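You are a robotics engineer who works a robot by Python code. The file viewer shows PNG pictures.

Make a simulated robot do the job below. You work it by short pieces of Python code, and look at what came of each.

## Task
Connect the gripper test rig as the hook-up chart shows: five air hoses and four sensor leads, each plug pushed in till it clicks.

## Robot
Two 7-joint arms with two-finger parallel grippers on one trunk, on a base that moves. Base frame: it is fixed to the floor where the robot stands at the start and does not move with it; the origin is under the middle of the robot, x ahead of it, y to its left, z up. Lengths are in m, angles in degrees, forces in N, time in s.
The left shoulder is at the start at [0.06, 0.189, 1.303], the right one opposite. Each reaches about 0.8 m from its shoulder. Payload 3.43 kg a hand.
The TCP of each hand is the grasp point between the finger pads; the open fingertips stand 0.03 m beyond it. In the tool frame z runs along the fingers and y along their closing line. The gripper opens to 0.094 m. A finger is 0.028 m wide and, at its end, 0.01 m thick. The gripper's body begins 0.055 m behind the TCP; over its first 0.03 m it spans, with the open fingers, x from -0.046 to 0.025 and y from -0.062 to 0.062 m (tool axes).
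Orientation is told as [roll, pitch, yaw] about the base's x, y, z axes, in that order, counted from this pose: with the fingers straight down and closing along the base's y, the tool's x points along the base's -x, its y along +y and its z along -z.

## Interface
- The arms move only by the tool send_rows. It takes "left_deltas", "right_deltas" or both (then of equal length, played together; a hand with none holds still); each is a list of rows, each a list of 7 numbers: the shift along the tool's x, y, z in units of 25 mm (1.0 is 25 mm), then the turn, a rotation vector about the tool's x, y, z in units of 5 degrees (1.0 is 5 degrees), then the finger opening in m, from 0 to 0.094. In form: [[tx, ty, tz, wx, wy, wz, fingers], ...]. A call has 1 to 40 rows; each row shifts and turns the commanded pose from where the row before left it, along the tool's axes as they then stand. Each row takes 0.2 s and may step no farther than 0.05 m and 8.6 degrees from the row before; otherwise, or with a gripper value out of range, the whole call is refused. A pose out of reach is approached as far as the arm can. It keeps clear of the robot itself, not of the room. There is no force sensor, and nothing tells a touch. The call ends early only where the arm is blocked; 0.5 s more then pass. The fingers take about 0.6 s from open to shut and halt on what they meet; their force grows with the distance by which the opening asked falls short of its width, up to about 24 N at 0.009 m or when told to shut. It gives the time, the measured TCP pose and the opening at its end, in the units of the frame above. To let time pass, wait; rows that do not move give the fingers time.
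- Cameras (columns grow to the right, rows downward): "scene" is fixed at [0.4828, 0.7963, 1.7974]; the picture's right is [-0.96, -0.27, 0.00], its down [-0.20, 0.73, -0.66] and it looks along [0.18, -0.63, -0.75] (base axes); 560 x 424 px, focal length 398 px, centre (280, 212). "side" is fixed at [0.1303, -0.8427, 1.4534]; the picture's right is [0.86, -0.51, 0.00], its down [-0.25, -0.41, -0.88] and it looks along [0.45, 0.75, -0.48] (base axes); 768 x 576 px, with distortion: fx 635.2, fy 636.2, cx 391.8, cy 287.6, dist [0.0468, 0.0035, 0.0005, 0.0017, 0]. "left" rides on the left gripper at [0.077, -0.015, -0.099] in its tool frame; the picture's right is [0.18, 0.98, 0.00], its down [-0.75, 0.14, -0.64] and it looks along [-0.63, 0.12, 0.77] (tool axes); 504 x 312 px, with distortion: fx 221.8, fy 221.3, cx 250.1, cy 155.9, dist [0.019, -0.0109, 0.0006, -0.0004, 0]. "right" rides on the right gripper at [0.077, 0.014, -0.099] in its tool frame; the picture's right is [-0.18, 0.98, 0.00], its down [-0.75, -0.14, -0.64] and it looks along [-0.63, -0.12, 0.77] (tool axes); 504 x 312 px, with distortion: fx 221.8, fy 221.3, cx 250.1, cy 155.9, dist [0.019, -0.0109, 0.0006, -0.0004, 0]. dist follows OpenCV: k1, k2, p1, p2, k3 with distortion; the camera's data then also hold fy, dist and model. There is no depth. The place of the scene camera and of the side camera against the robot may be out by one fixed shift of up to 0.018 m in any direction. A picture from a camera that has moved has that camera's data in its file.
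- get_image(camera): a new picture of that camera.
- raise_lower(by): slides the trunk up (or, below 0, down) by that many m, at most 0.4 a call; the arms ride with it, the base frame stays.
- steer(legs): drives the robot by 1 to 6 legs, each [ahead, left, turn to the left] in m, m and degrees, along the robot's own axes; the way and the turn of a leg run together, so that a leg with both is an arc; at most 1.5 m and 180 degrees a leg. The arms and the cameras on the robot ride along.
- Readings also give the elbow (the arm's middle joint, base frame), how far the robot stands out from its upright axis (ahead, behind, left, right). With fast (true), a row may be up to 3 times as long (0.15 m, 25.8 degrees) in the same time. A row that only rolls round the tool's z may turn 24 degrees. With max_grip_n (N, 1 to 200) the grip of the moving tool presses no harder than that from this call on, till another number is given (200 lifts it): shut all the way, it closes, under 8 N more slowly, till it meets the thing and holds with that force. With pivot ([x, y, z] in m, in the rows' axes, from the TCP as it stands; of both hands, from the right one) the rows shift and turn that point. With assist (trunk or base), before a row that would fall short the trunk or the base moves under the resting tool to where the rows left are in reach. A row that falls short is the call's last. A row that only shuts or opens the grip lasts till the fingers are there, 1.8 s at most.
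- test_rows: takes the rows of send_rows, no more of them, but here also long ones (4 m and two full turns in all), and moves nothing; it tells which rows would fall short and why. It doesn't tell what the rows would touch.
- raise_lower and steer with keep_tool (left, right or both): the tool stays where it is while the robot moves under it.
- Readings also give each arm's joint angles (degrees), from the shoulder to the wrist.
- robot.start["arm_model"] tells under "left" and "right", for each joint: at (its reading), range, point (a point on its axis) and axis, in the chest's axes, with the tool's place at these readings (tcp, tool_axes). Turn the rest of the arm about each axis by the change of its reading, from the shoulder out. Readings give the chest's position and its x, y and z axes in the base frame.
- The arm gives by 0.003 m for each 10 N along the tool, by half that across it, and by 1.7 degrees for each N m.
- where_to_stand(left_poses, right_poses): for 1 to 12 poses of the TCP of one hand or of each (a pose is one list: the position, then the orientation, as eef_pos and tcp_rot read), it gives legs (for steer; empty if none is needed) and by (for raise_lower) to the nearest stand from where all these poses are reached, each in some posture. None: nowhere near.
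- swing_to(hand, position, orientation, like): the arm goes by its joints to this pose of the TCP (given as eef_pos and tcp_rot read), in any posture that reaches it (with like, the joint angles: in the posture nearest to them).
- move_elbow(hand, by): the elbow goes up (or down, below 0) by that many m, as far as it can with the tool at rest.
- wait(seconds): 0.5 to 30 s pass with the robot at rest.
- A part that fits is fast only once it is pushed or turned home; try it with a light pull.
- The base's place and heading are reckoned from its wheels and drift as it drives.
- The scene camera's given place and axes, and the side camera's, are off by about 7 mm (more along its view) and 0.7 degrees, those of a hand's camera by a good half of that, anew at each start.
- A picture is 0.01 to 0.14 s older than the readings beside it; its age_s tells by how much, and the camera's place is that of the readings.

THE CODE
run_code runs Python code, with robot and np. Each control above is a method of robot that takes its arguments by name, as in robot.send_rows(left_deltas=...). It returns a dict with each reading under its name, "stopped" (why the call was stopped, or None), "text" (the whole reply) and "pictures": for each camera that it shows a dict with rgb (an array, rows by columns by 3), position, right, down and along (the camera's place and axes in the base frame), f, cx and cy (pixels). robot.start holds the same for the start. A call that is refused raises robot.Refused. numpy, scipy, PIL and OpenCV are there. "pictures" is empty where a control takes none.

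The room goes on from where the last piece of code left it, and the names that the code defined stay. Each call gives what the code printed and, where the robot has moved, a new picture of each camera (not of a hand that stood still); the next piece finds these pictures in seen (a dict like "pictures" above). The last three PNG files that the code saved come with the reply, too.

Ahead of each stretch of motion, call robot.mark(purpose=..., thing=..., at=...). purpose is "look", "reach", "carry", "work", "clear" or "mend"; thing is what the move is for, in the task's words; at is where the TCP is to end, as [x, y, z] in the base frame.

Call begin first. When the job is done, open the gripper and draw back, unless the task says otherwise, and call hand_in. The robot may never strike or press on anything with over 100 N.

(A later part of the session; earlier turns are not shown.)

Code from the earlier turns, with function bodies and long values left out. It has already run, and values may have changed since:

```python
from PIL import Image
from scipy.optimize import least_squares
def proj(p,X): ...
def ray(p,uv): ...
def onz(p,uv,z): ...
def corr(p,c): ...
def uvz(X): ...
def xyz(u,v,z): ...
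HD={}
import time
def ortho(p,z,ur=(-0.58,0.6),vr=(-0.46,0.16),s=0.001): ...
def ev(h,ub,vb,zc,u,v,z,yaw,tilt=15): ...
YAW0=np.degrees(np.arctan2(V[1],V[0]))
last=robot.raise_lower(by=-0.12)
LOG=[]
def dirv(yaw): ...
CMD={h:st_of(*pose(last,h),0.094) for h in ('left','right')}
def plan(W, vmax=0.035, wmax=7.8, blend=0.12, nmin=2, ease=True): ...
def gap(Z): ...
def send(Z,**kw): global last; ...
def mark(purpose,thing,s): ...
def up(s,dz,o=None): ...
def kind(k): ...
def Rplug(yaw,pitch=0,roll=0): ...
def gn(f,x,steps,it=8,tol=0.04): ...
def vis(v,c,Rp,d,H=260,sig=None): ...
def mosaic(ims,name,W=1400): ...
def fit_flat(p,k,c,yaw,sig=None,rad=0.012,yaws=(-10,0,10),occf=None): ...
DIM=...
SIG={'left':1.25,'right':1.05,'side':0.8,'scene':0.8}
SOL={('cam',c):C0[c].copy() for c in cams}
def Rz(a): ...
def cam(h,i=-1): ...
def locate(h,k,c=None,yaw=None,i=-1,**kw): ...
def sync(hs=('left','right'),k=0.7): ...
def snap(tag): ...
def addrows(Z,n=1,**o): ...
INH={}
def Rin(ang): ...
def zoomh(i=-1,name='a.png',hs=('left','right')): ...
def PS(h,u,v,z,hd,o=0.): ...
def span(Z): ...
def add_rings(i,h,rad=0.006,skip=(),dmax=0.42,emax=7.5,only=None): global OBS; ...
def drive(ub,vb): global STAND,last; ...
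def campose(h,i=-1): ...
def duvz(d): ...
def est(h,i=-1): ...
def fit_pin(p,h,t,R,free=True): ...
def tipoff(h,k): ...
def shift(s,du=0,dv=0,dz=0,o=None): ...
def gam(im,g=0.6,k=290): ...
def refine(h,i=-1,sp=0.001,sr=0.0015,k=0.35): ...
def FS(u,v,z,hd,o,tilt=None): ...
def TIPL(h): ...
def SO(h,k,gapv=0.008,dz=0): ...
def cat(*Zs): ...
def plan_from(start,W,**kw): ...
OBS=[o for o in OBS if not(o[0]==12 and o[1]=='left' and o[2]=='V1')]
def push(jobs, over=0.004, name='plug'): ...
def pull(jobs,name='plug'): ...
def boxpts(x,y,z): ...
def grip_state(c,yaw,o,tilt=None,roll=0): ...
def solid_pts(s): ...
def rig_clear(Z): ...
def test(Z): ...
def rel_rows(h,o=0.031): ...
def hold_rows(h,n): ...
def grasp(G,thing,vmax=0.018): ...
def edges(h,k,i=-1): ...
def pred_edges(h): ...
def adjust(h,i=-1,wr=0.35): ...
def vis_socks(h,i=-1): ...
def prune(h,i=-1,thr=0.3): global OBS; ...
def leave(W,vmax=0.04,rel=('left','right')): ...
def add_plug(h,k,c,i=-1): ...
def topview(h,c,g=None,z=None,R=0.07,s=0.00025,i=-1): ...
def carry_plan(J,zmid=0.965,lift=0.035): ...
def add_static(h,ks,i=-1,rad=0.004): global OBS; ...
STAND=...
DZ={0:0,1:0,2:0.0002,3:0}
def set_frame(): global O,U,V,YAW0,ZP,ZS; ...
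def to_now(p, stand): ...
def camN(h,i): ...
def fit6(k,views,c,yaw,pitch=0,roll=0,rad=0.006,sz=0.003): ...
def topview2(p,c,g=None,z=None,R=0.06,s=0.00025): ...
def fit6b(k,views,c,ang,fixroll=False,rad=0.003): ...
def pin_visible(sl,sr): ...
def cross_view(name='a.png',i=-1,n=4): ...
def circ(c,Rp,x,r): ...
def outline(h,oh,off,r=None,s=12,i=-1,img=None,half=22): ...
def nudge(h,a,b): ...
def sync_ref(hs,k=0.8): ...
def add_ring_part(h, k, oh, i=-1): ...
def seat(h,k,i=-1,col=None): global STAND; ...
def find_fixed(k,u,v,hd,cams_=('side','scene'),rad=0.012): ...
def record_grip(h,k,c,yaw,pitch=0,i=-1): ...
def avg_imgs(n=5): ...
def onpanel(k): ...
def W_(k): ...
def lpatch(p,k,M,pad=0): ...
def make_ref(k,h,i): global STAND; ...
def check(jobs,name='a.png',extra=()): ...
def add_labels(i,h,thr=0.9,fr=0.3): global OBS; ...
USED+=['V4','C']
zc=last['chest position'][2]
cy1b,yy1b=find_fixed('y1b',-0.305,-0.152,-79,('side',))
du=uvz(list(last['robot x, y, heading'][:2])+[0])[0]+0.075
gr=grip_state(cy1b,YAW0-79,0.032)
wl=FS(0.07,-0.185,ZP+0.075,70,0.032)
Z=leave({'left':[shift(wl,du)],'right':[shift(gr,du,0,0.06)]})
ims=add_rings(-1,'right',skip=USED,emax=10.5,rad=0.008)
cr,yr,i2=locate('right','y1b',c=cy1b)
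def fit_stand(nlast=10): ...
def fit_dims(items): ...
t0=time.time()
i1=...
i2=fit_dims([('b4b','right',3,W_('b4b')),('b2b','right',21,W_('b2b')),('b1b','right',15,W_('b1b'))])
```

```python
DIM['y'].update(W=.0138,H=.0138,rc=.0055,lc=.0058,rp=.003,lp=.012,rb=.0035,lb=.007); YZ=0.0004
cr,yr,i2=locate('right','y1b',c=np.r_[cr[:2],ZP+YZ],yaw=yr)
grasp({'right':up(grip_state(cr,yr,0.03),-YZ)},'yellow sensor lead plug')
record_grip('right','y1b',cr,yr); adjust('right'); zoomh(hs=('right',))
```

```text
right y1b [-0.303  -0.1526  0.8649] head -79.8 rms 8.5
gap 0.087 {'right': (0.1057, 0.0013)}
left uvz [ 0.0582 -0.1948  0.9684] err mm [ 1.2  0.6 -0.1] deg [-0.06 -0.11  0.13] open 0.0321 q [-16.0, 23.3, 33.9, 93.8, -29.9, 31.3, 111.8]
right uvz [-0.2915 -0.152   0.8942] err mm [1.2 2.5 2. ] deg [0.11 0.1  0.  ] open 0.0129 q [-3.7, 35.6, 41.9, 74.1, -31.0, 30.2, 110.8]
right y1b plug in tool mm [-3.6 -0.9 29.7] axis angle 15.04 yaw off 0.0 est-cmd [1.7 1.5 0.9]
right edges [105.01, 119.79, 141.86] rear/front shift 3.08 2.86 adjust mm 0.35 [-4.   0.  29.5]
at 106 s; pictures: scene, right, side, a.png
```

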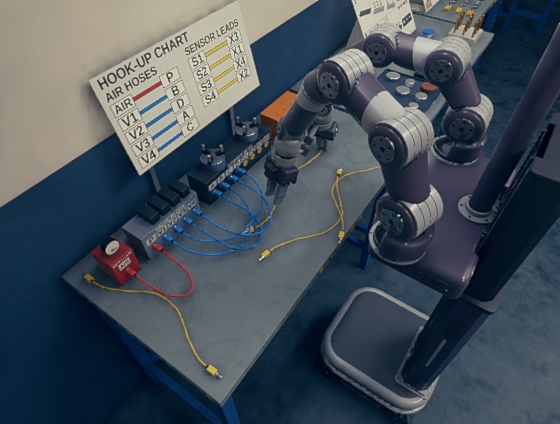

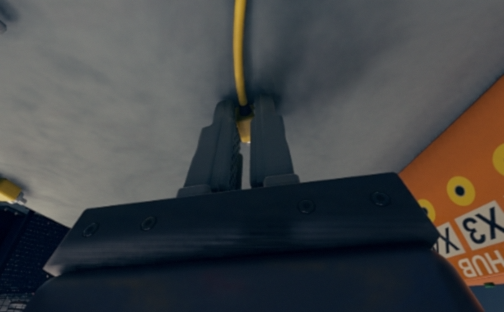

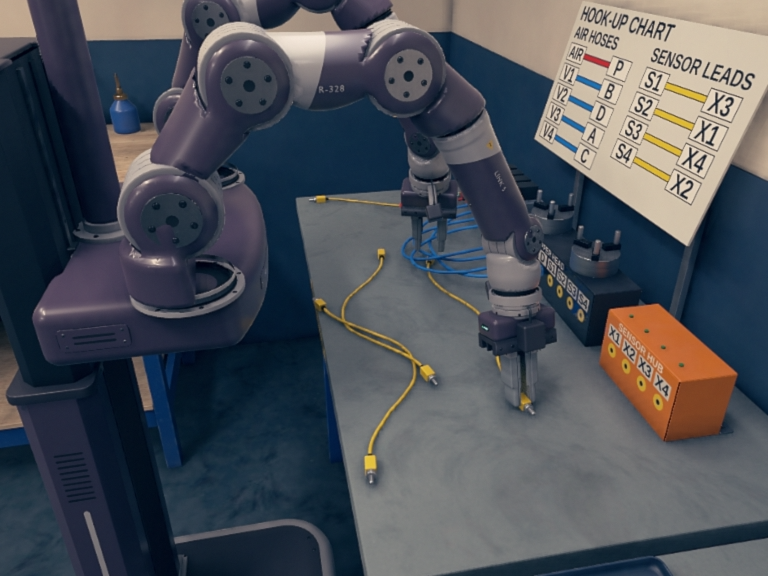

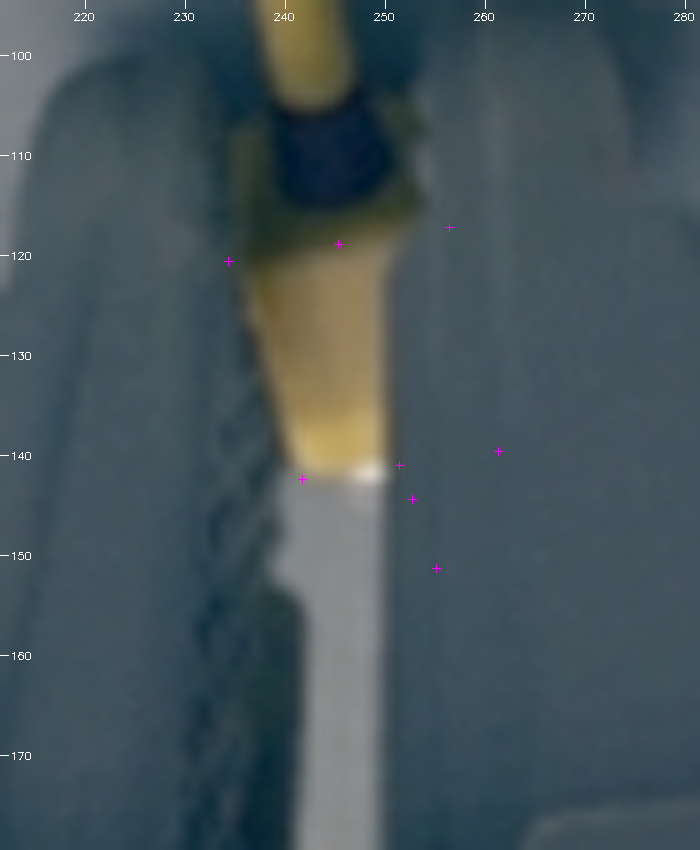

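```python
DIM['y'].update(W=.013,H=.013); YZ=0
cr,yr,i2=locate('right','y1b',c=np.r_[cr[:2],ZP],yaw=yr,i=39); record_grip('right','y1b',cr,yr); adjust('right')
sync(('left',)); sr=CMD['right']
Wp={'right':[shift(sr,-0.012,0,0.01),PS('right',-0.475,-0.182,ZP+0.012,-92)],'left':[CMD['left'],FS(0.0,-0.172,ZP+0.065,88,0.032)]}
Z=addrows(plan(Wp,vmax=0.025),1); test(Z)
mark('carry','yellow sensor lead',Wp['right'][-1]); send(Z); snap('drawn y1')
```

```text
right y1b [-0.3033 -0.1526  0.8645] head -79.3 rms 8.7
right y1b plug in tool mm [-3.8 -0.9 30.2] axis angle 15.04 yaw off 0.6 est-cmd [1.7 1.5 0.9]
right edges [105.01, 119.79, 141.86] rear/front shift 3.08 2.86 adjust mm 0.65 [-4.6  0.  29.7]
rows 10 gap 0.104 rig/table {'right': (0.1058, 0.0079), 'left': (0.1342, 0.0663)} every row is in reach
left uvz [-0.0103 -0.1701  0.9574] err mm [0.2 2.3 0.2] deg [-0.33 -0.    0.  ] open 0.0321 q [-23.6, 35.2, 28.8, 79.6, -20.4, 43.8, 126.8]
right uvz [-0.4628 -0.1806  0.9047] err mm [0.1 1.  0.7] deg [ 0.07 -0.04 -0.2 ] open 0.0129 q [19.8, 35.5, 40.0, 74.2, -30.6, 29.2, 99.0]
at 108 s; pictures: scene, right, left, side
```

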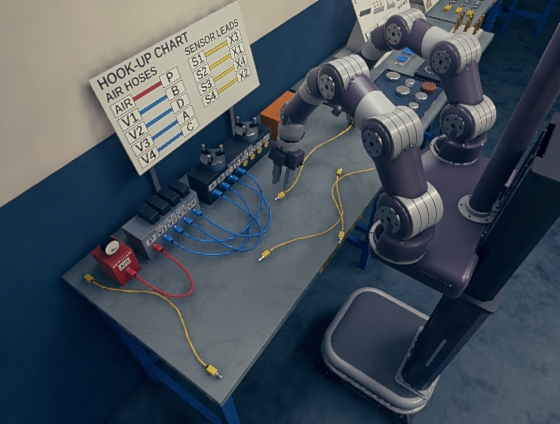

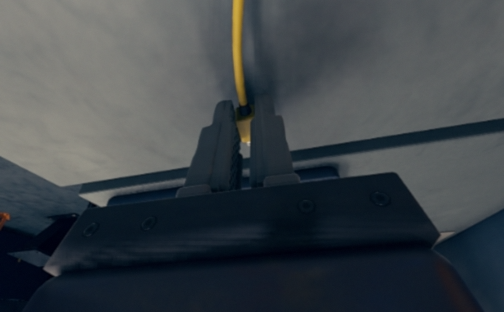

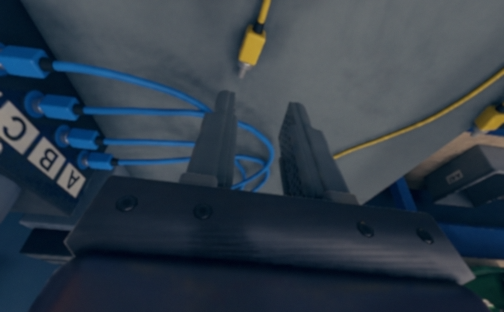

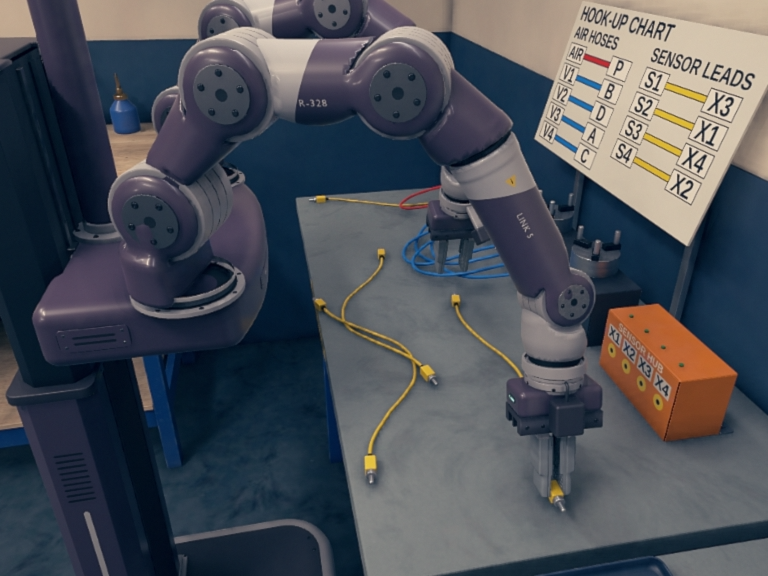

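```python
add_labels(-1,'left'); print('refine-campose',duvz(refine('left')[1]-campose('left')[0]))
c0=onz(cam('left'),(252,45),ZP); cl,yl,i1=locate('left','y1a',c=c0,yaw=YAW0+80,yaws=(-15,-7,0,7,15)); mosaic([i1,topview('left',cl,grip_state(cl,yl,0.028),R=0.05)],'b.png',800)
grasp({'left':grip_state(cl,yl,0.028)},'yellow sensor lead plug')
record_grip('left','y1a',cl,yl); adjust('left'); zoomh()
J={'left':'S2','right':'X1'}
el=PS('left',-0.082,-0.05,0.935,-7); er=PS('right',-0.258,-0.05,0.935,7); pin_visible(el,er)
sl=CMD['left']; sr=CMD['right']
Wp={'left':[shift(sl,-0.004,0,0.035),PS('left',-0.05,-0.125,0.955,40),PS('left',-0.078,-0.068,0.945,0),el],'right':[shift(sr,0.012,0,0.03),PS('right',-0.375,-0.125,0.955,-46),PS('right',-0.272,-0.068,0.945,0),er]}
Z=addrows(plan(Wp,vmax=0.04),1); test(Z); print(span(Z))
```

```text
41 left labels A(-0.8,1.6|0.96) B(-0.8,1.7|0.98) C(-0.7,1.8|0.94)
refine-campose [ 0.3 -0.5 -1.3]
left y1a [-0.0143 -0.1636  0.8645] head 78.6 rms 6.8
gap 0.161 {'left': (0.1169, 0.0013)}
left uvz [-0.0264 -0.1649  0.893 ] err mm [-1.8  0.8  0.8] deg [ 0.42 -0.1  -0.2 ] open 0.0127 q [-25.4, 44.2, 30.8, 74.1, -24.6, 37.0, 124.8]
right uvz [-0.4627 -0.1803  0.9044] err mm [0.2 1.2 0.4] deg [ 0.07 -0.04 -0.2 ] open 0.0129 q [19.8, 35.6, 40.0, 74.2, -30.5, 29.2, 99.0]
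left y1a plug in tool mm [-3.8  0.  29.6] axis angle 14.94 yaw off -0.4 est-cmd [-1.7 -0.2 -0.2]
left edges [104.65, 115.07, 141.12] rear/front shift 0.00 0.84 adjust mm 0.40 [-4.3  0.  29.3]
left sees [[25.0, 133.0], [10.0, 121.0]] [True, True, True, True] [True, True, True, True]
right sees [[477.0, 134.0], [492.0, 123.0]] [True, True, True, True] [True, True, True, True]
rows 16 gap 0.048 rig/table {'left': (0.0383, 0.0191), 'right': (0.0387, 0.0284)} every row is in reach
[0.454 0.435 0.417 0.399 0.382 0.365 0.349 0.333 0.317 0.302 0.287 0.272 0.257 0.247 0.243 0.243]
at 111 s; pictures: scene, left, side, b.png, a.png
```

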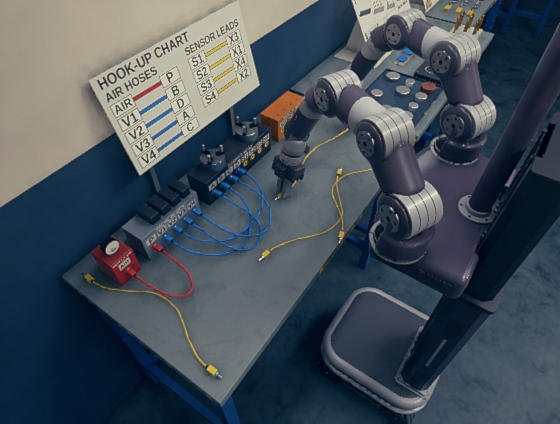

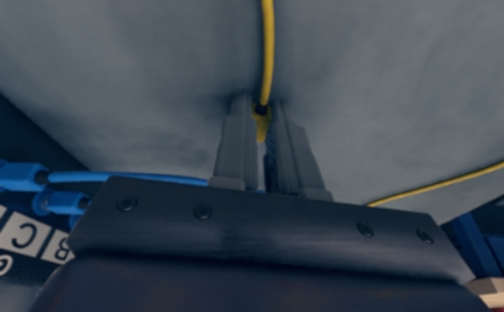

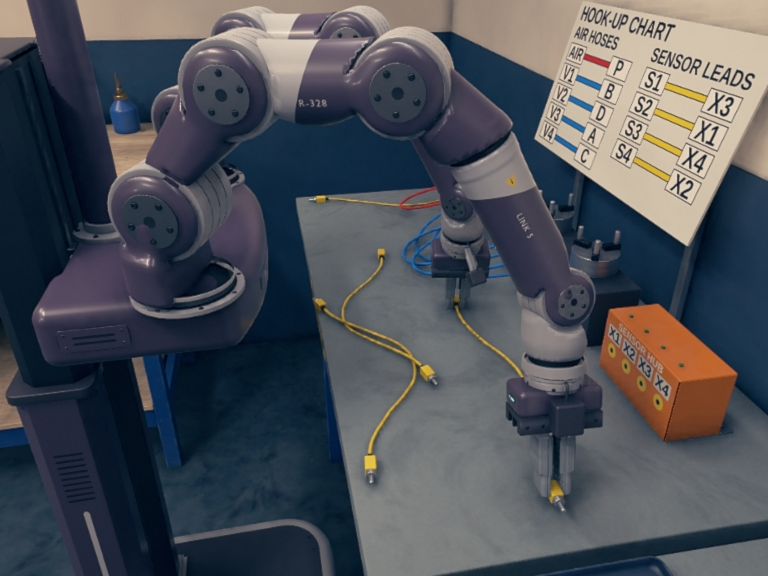

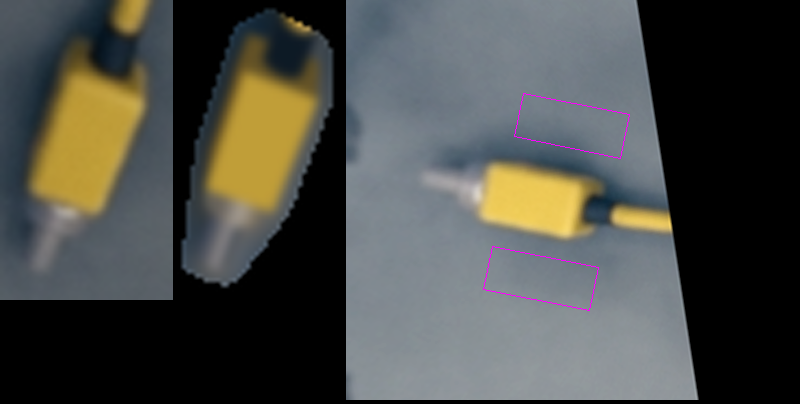

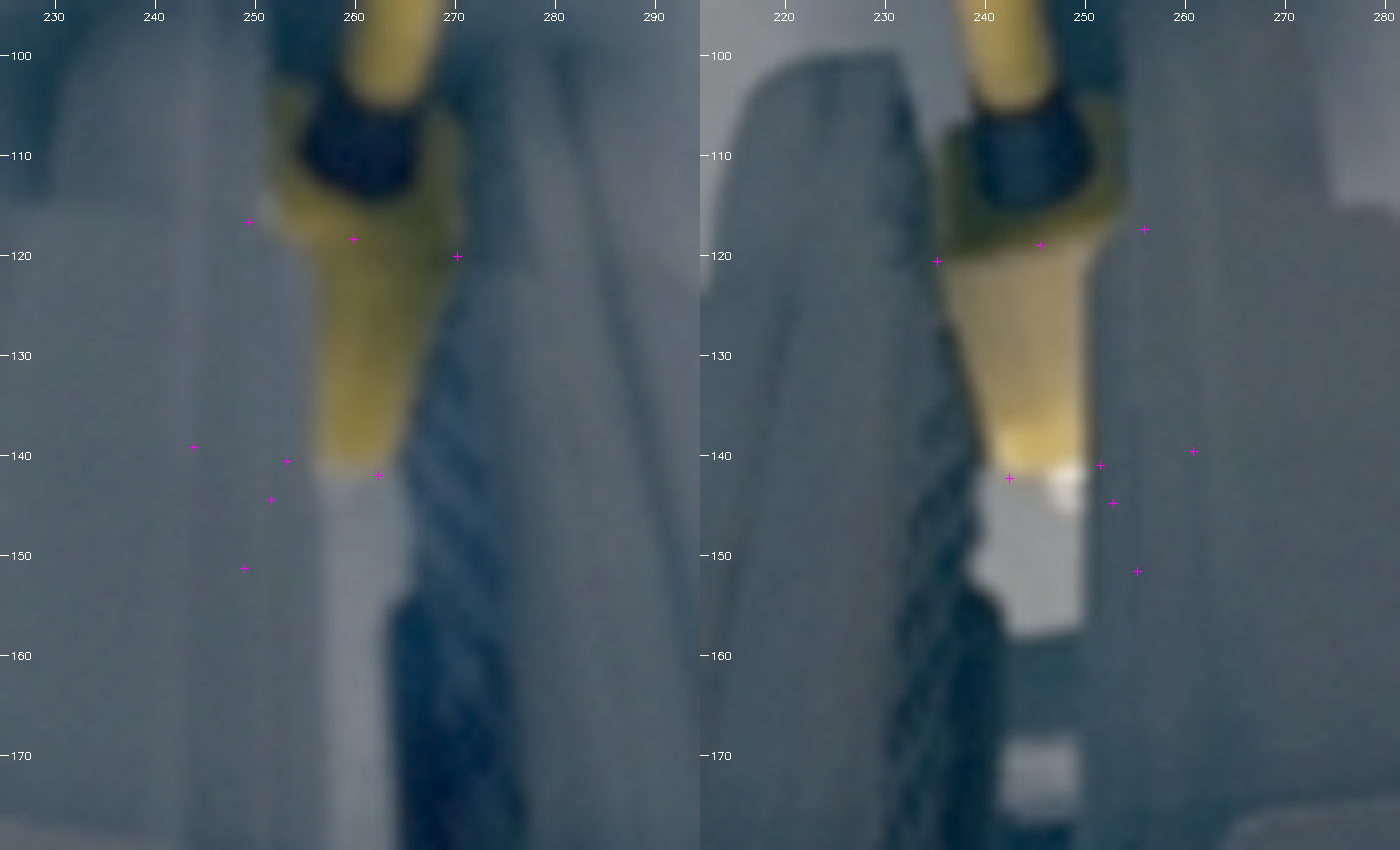

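```python
mark('carry','sensor lead to S2 and X1',SO('left','S2')); send(Z); snap('before S2 X1')
for h in J: add_rings(-1,h,skip=USED,emax=10.5,only=vis_socks(h)); add_labels(-1,h); prune(h); print(h,'slip',np.round(np.array(edges(h,INH[h]['k']))-INH[h]['e'],2))
fit_stand(); AVG=avg_imgs()
mosaic([outline('left','right',(0,0),img=AVG['left'],s=14),outline('right','left',(0,0),img=AVG['right'],s=14)],'a.png')
```

```text
left uvz [-0.0796 -0.0611  0.9628] err mm [0.9 0.5 0.6] deg [ 0.27 -0.04  0.1 ] open 0.0127 q [-21.9, 48.5, 17.3, 67.7, -7.5, 32.1, 20.9]
right uvz [-0.2577 -0.0611  0.9636] err mm [1.8 1.  1.1] deg [0.17 0.16 0.  ] open 0.0129 q [-0.1, 39.0, 24.8, 75.9, 4.3, 25.1, -10.5]
43 left S4(-1.1,1.3|7.2) X1(-1.3,1.4|5.3)
43 left labels A(1.5,-0.2|0.97) B(1.0,-0.2|0.97) C(0.7,-0.0|0.94) D(0.3,-0.1|0.95) S3(-0.1,0.0|0.99) S4(-0.0,0.1|0.98)
  resid px [0.06 0.04 0.06 0.03 0.04 0.12 0.05 0.03]
left slip [-0.67 -0.01  0.73]
43 right S2(-2.2,0.6|6.7) S3(-2.0,0.6|7.0) S4(-1.8,0.6|7.0) X3(-1.4,0.5|5.0) X4(-1.4,0.5|5.0)
43 right labels S1(-0.2,0.1|0.93) S2(-0.1,0.1|0.98) S3(-0.2,0.0|0.98) S4(-0.1,0.2|0.97) X3(-0.1,-0.0|0.94) X4(-0.1,-0.0|0.95)
  resid px [0.06 0.06 0.07 0.03 0.04 0.05 0.03 0.1  0.09 0.06 0.03]
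right slip [-0.35 -4.32  5.6 ]
stand moved [-0.4 -0.6] 0.03 dz 0.6 cost 6.2/90
at 114 s; pictures: scene, right, left, side, a.png
```

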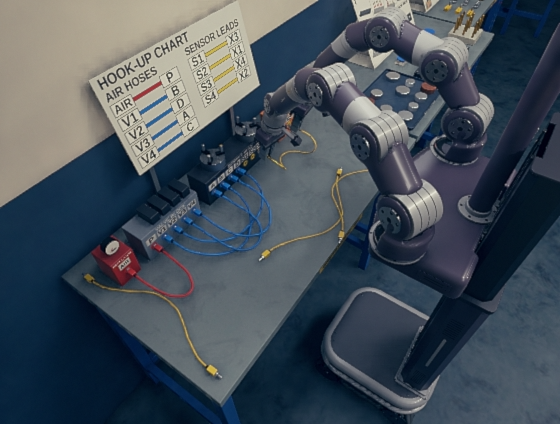

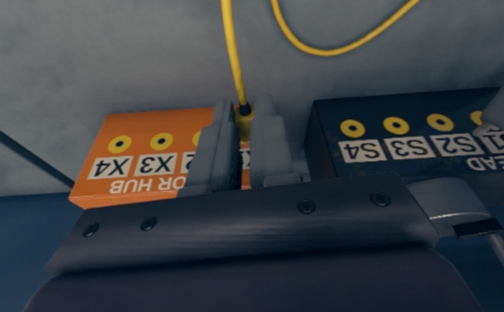

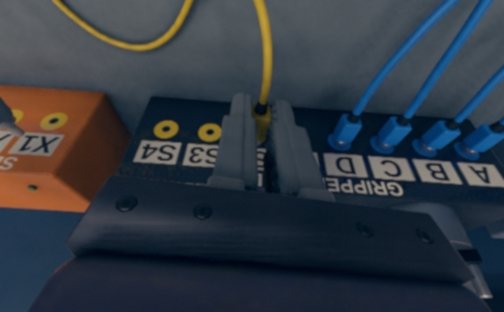

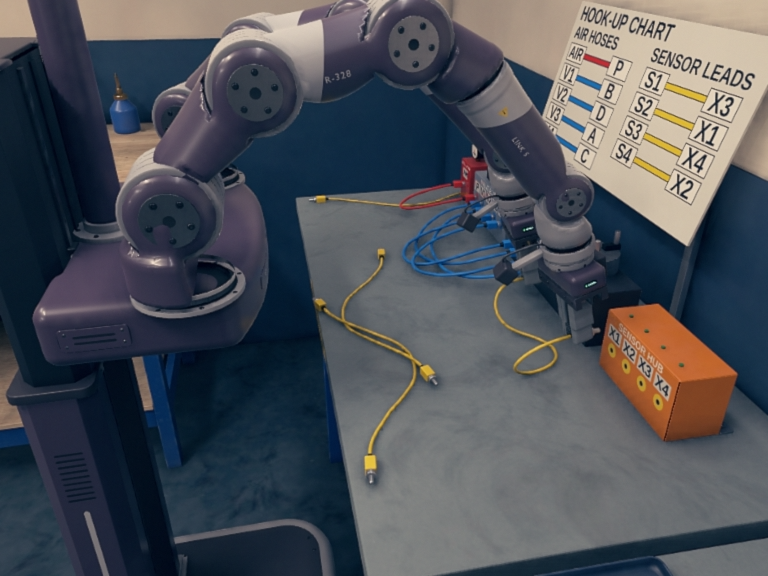

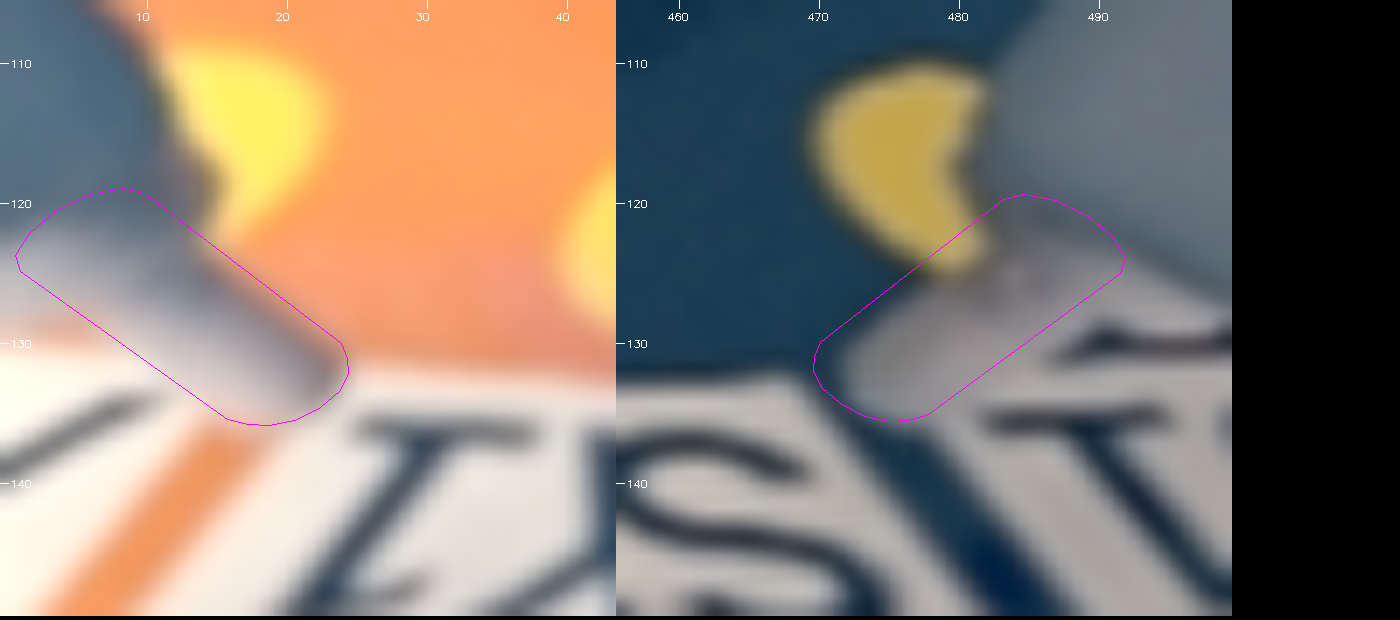

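```python
nudge('right',-0.6,0.4); nudge('left',-0.9,0.7); sync_ref(J)
for k in('X3','X4'): make_ref(k,'right',len(LOG)-1)
Wp={h:[SO(h,J[h],0.014,0.018),SO(h,J[h])] for h in J}; Z=addrows(plan(Wp,vmax=0.02),1); print('gap',gap(Z),rig_clear(Z))
send(Z); snap('standoff S2 X1'); oo=check(J)
```

```text
gap 0.05048040398039236 {'left': (0.0263, 0.0387), 'right': (0.027, 0.0393)}
left uvz [-0.081  -0.0492  0.9309] err mm [-1.  -1.5  0.6] deg [-0.16  0.16  0.  ] open 0.0127 q [-22.2, 55.1, 16.6, 62.1, -10.1, 32.5, 29.8]
right uvz [-0.2606 -0.0466  0.9317] err mm [-0.8  1.8  0.8] deg [ 0.14 -0.04  0.1 ] open 0.0129 q [-0.5, 45.8, 23.9, 70.7, 0.0, 24.5, 0.5]
44 left S3(0.3,-0.6|7.9) S4(0.3,-0.5|7.9)
44 left labels A(2.2,-0.0|0.96) B(1.9,-0.1|0.98) C(1.6,-0.0|0.95) S3(0.0,0.1|0.98) S4(0.0,0.2|0.98)
  resid px [0.12 0.05 0.03 0.03 0.08 0.08 0.04]
left tip-S2 [-1.  -8.8 -0.3] axis [-0.33  0.  ] vs cmd [-0.7 -0.8 -0.3]
  slip px [0.25 2.87]
44 right S3(-2.7,1.5|7.4) S4(-2.2,1.5|6.4) X3(-0.9,1.4|5.0) X4(-0.6,1.5|4.8)
44 right labels S3(-0.2,-0.1|0.97) S4(-0.1,0.1|0.98) X3(0.0,-0.1|0.99) X4(0.0,-0.1|1.00)
  resid px [0.03 0.11 0.05 0.03 0.15 0.06 0.03 0.03]
right tip-X1 [ 0.1 -7.2  1. ] axis [ 0.1  -0.07] vs cmd [-0.   0.8  1. ]
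  slip px [ 0.32 -6.46]
at 116 s; pictures: scene, right, left, side, a.png
```

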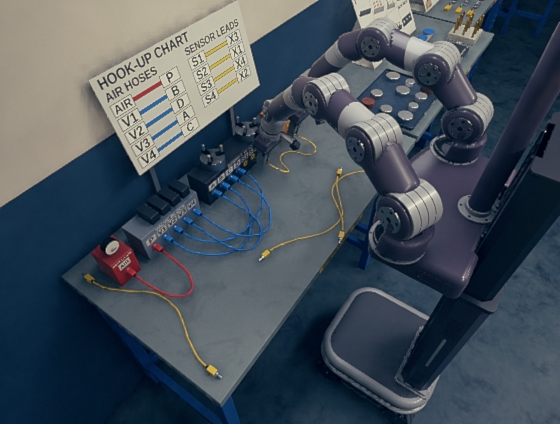

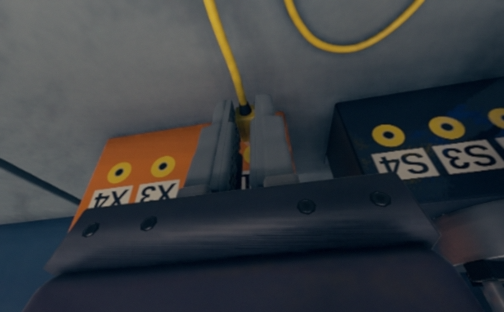

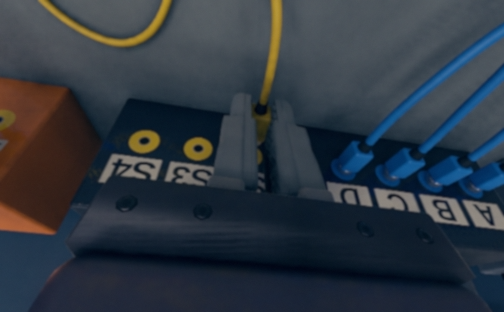

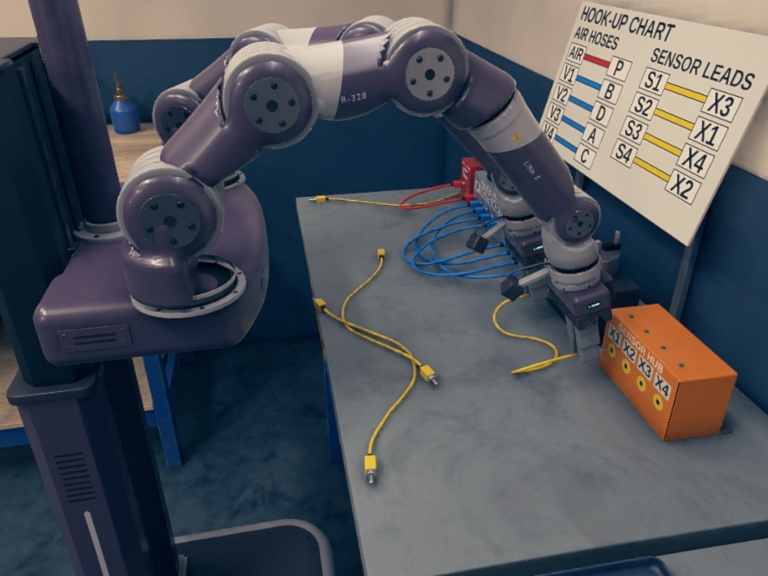

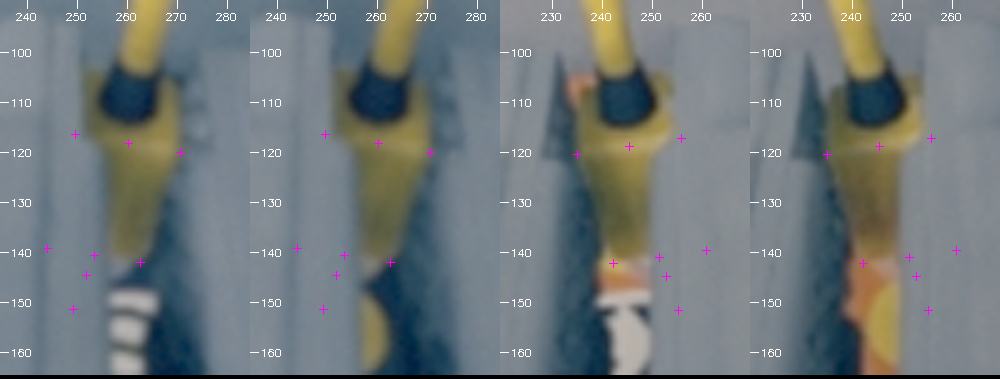

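```python
push({h:(J[h],oo[h]) for h in J},over=0.005,name='sensor lead plugs'); oo=check(J)
```

```text
left uvz [-0.0784 -0.028   0.9306] err mm [ 0.6 -1.4  0. ] deg [-0.16 -0.24 -0.1 ] open 0.0127 q [-21.2, 60.7, 13.0, 55.5, -8.4, 37.2, 27.0]
right uvz [-0.2602 -0.0297  0.9311] err mm [-0.4 -0.9  1.2] deg [ 0.24 -0.34  0.1 ] open 0.0129 q [-0.5, 50.5, 21.0, 65.2, 0.0, 28.6, 0.4]
45 left S3(0.1,-0.6|7.0) S4(0.3,-0.4|8.4)
45 left labels B(1.2,0.3|0.98) C(1.0,0.3|0.95) D(0.5,0.2|0.97) S3(-0.1,0.1|0.97) S4(0.0,0.2|0.98)
  resid px [0.13 0.08 0.03 0.11 0.05 0.07 0.1 ]
left tip-S2 [ 0.2 11.5 -0.1] axis [-0.36 -0.22] vs cmd [-0.4 -1.4 -0.3]
  slip px [0.63 1.79]
45 right S3(1.2,-1.7|7.5) S4(1.1,-1.6|7.2) X3(0.2,-1.4|4.7) X4(-0.0,-1.4|4.3)
45 right labels S3(-0.2,-0.1|0.96) S4(-0.1,0.0|0.98) X3(0.0,-0.1|0.99) X4(0.1,-0.1|0.99)
  resid px [0.04 0.16 0.08 0.01 0.15 0.03 0.03 0.05]
right tip-X1 [-0.  10.9  0. ] axis [ 0.11 -0.24] vs cmd [-0.1 -0.5  1.1]
  slip px [ 0.3  -6.21]
at 118 s; pictures: scene, right, left, side, a.png
```

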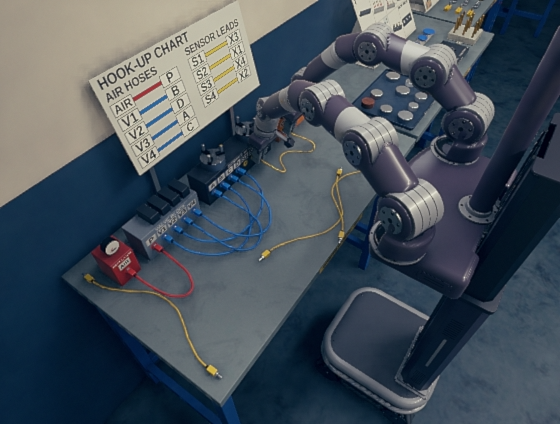

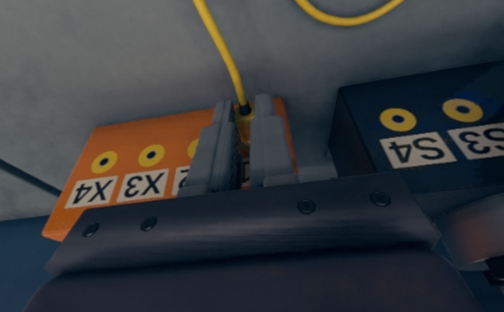

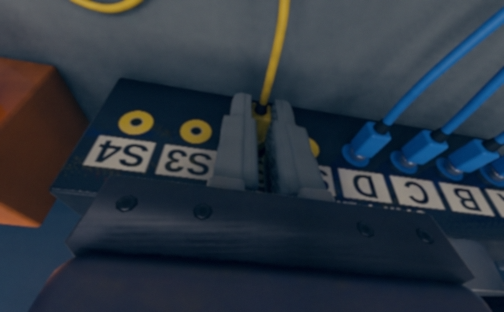

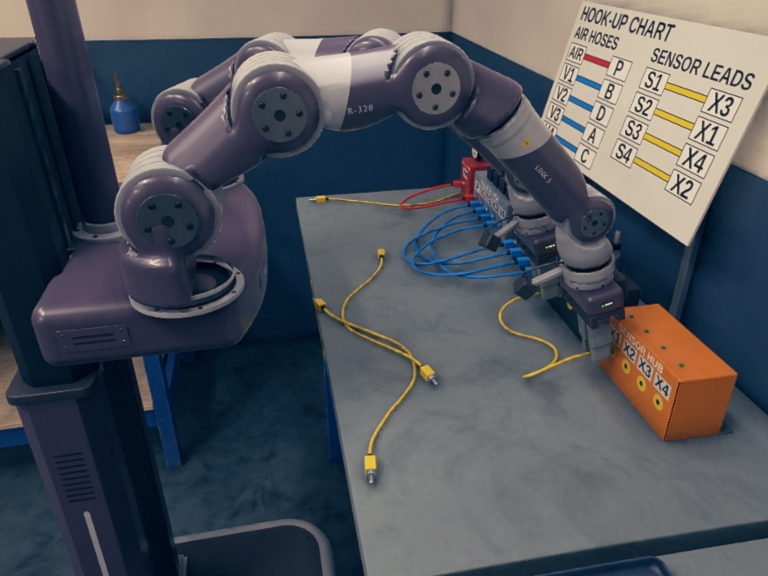

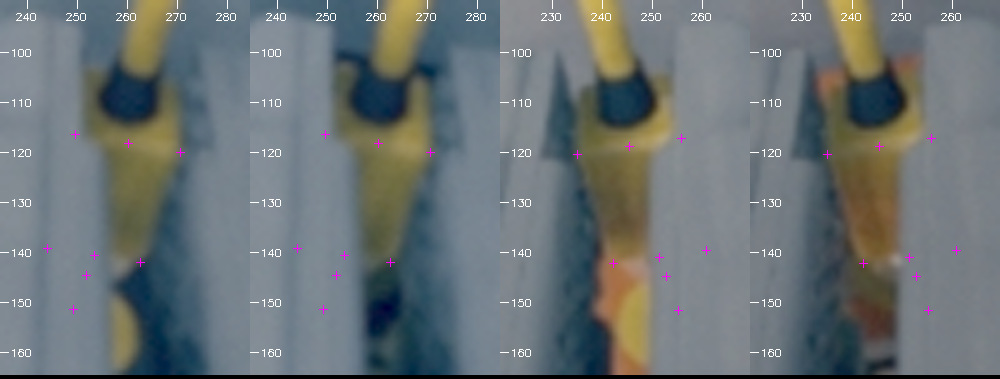

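```python
make_ref('X3','right',len(LOG)-1); make_ref('X4','right',len(LOG)-1)
pull(J,'sensor lead plugs'); oo=check(J); USED+=['S2','X1']
c2b,y2b_=find_fixed('y2b',-0.21,-0.265,-76,('side',)); c3a,y3a_=find_fixed('y3a',0.021,-0.403,109); c3b,y3b_=find_fixed('y3b',-0.38,-0.381,-92,('side',)); c2a,y2a_=find_fixed('y2a',0.2,-0.258,88)
Image.fromarray(ortho(camN('side',-1),ZP-0.003)).save('b.png')
```

```text
left uvz [-0.0807 -0.03    0.9317] err mm [-1.7  2.6  1.1] deg [-0.16  0.26 -0.  ] open 0.0144 q [-21.6, 58.7, 14.2, 57.6, -9.6, 35.4, 28.5]
right uvz [-0.2603 -0.0308  0.931 ] err mm [-0.4  4.1  1.1] deg [ 0.34  0.36 -0.3 ] open 0.0141 q [-0.6, 48.6, 22.2, 67.3, -1.0, 26.4, 1.3]
46 left S3(0.8,0.8|6.8) S4(1.2,1.0|7.6)
46 left labels A(1.3,0.2|0.97) B(1.2,0.1|0.98) C(1.0,0.2|0.94) D(0.6,0.0|0.97) S3(-0.0,0.0|0.97) S4(-0.0,0.2|0.98)
  resid px [0.13 0.1  0.07 0.   0.13 0.06 0.08 0.08]
left tip-S2 [ 0.1 10.1  0.3] axis [-0.18  0.25] vs cmd [-0.7  2.9 -0.2]
  slip px [1.7  1.66]
46 right S3(-0.5,0.4|8.0) S4(-0.4,0.5|7.8) X3(-0.7,0.6|5.2) X4(-0.7,0.6|4.8)
46 right labels S3(-0.2,-0.0|0.96) S4(-0.1,0.1|0.98) X3(-0.0,-0.0|1.00) X4(0.0,-0.0|1.00)
  resid px [0.04 0.12 0.06 0.03 0.16 0.07 0.02 0.03]
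right tip-X1 [-0.1  9.1 -0.3] axis [0.14 0.33] vs cmd [0.1 3.4 0.4]
  slip px [ 3.22 -4.3 ]
y2b side [-0.2127 -0.2652  0.8651] -73 9.1
y3a side [ 0.0216 -0.403   0.8651] 106 9.3
y3a scene [ 0.0211 -0.4047  0.8651] 104 12.4
y3b side [-0.3811 -0.3813  0.8651] -100 10.5
y2a side [ 0.2003 -0.2595  0.8651] 78 8.7
y2a scene [ 0.2008 -0.259   0.8651] 80 7.5
at 119 s; pictures: scene, side, a.png, b.png
```

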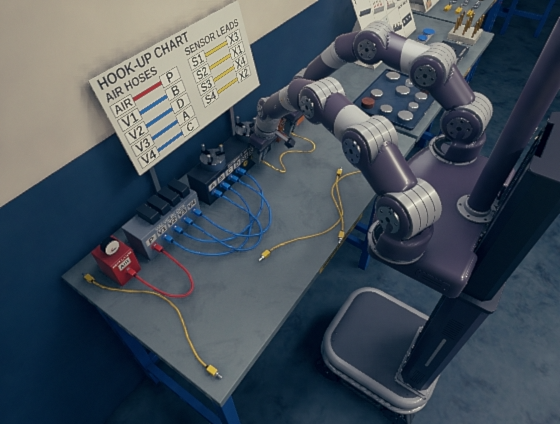

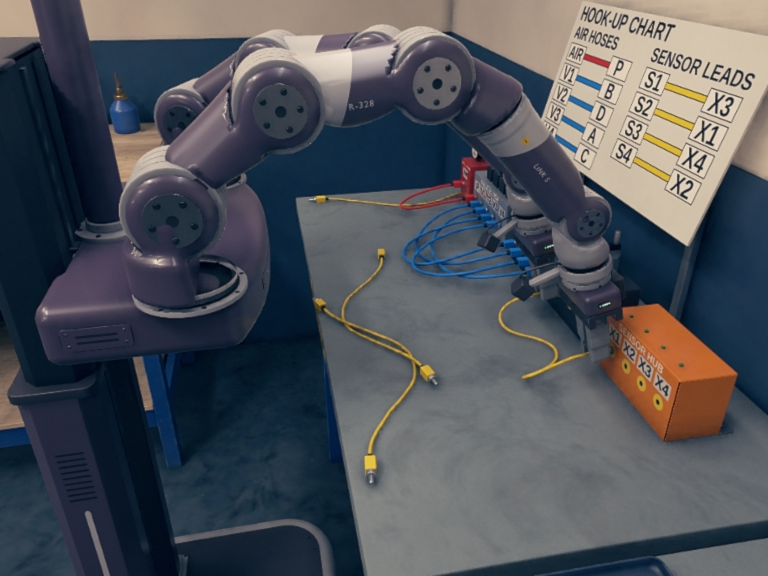

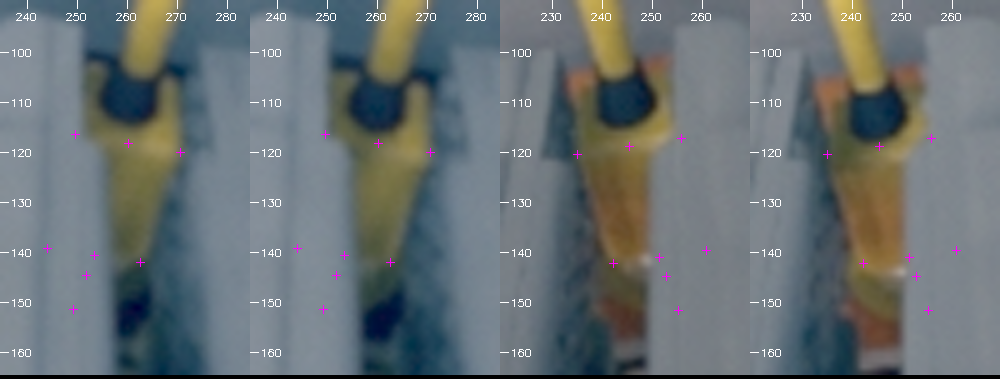

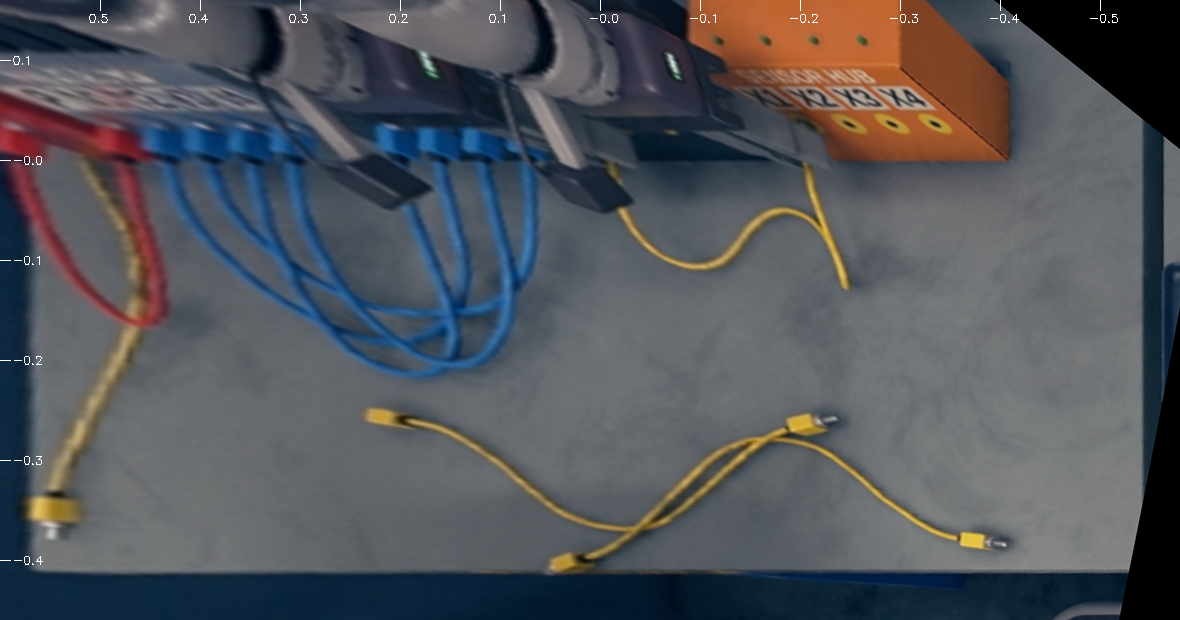

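```python
gr=grip_state(c2b,YAW0-75,0.028,tilt=9); wl=FS(0.11,-0.34,ZP+0.075,95,0.032)
Z=addrows(leave({'left':[FS(0.0,-0.19,0.955,45,0.031),wl],'right':[FS(-0.25,-0.16,0.945,-35,0.03),up(gr,0.055)]}),1); test(Z)
mark('reach','twisted yellow sensor lead plug',gr); send(Z,max_grip_n=200); snap('hover y2b')
cr,yr,i2=locate('right','y2b',c=c2b+[0,0,0.0007],yaw=YAW0-75)
g=grip_state(cr+0.005*dirv(yr),yr,0.021,tilt=8); mosaic([i2,topview('right',cr,g,ZP-0.003,R=0.06)],'a.png',800)
```

```text
rows 18 gap 0.017 rig/table {'left': (0.0113, 0.0391), 'right': (0.0134, 0.0384)} every row is in reach
left uvz [ 0.0981 -0.3398  0.9683] err mm [-1.5 -0.7  0.5] deg [0.04 0.1  0.2 ] open 0.0312 q [-15.6, -1.1, 52.9, 112.1, -34.3, 25.5, 142.8]
right uvz [-0.2055 -0.266   0.9481] err mm [-0.1  1.2 -0.7] deg [ 0.14  0.   -0.1 ] open 0.029 q [-16.7, 9.3, 52.3, 96.5, -23.1, 23.9, 113.0]
right y2b [-0.2122 -0.2649  0.8658] head -75.5 rms 7.9
at 124 s; pictures: scene, right, left, side, a.png
```

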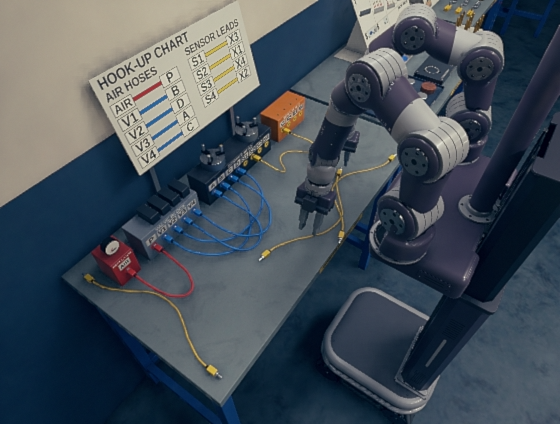

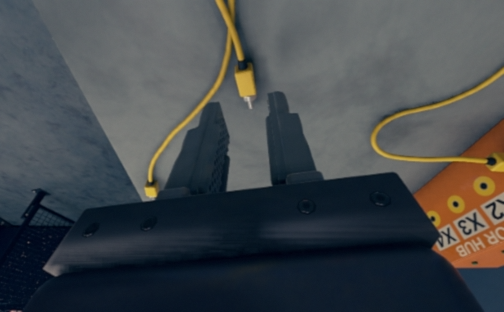

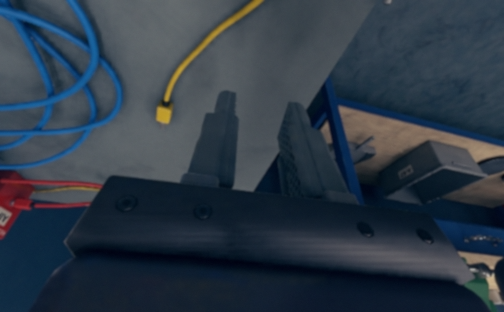

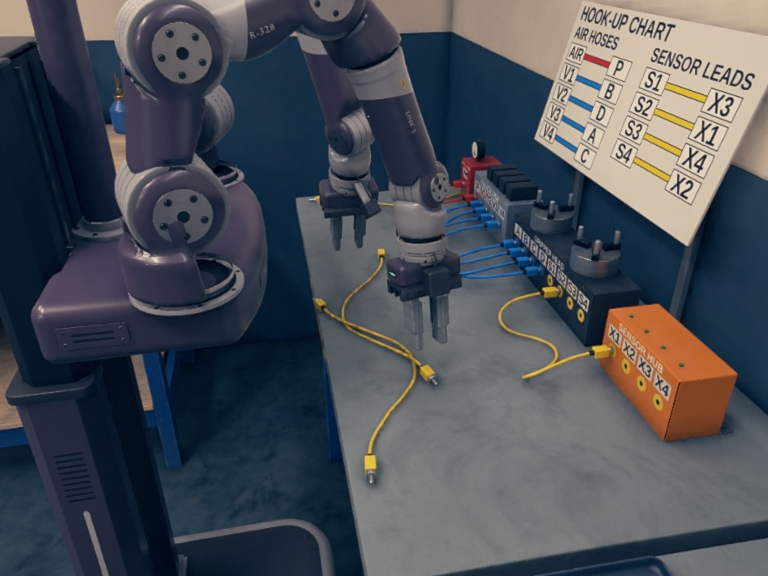

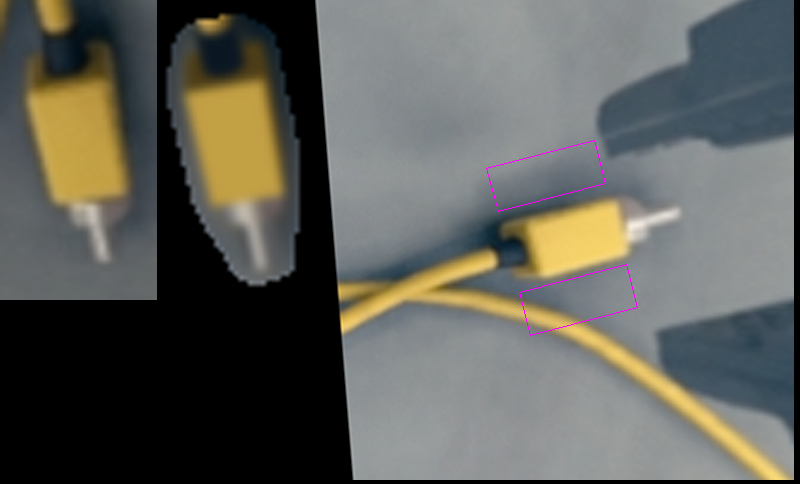

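```python
import inspect
import dis
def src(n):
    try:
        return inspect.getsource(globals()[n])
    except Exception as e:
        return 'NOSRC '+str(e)
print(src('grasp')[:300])
snap('ctx')
print(type(LOG), len(LOG), type(last), last.keys() if hasattr(last,'keys') else '')
from PIL import Image
for k in ['side','scene']:
    p=camN(k,-1)
    Image.fromarray(gam(p['rgb'])).resize((p['rgb'].shape[1]*3//2,p['rgb'].shape[0]*3//2),Image.LANCZOS).save(k+'.png')
o=ortho(camN('side',-1),ZP)
print(type(o))
(o if isinstance(o,Image.Image) else Image.fromarray(o)).save('o.png')
```

```text
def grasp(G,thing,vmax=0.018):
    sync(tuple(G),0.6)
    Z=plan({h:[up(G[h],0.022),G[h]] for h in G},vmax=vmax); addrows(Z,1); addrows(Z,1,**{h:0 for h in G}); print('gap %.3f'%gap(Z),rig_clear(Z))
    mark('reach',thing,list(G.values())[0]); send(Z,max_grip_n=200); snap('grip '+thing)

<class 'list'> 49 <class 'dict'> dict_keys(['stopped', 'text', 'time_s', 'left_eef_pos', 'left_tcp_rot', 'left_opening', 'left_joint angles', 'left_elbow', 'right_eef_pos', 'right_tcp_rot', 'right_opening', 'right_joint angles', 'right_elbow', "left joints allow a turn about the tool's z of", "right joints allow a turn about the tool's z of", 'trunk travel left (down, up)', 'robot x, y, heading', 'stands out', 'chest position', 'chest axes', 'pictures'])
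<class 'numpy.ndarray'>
at 124 s; pictures: side.png, scene.png, o.png
```

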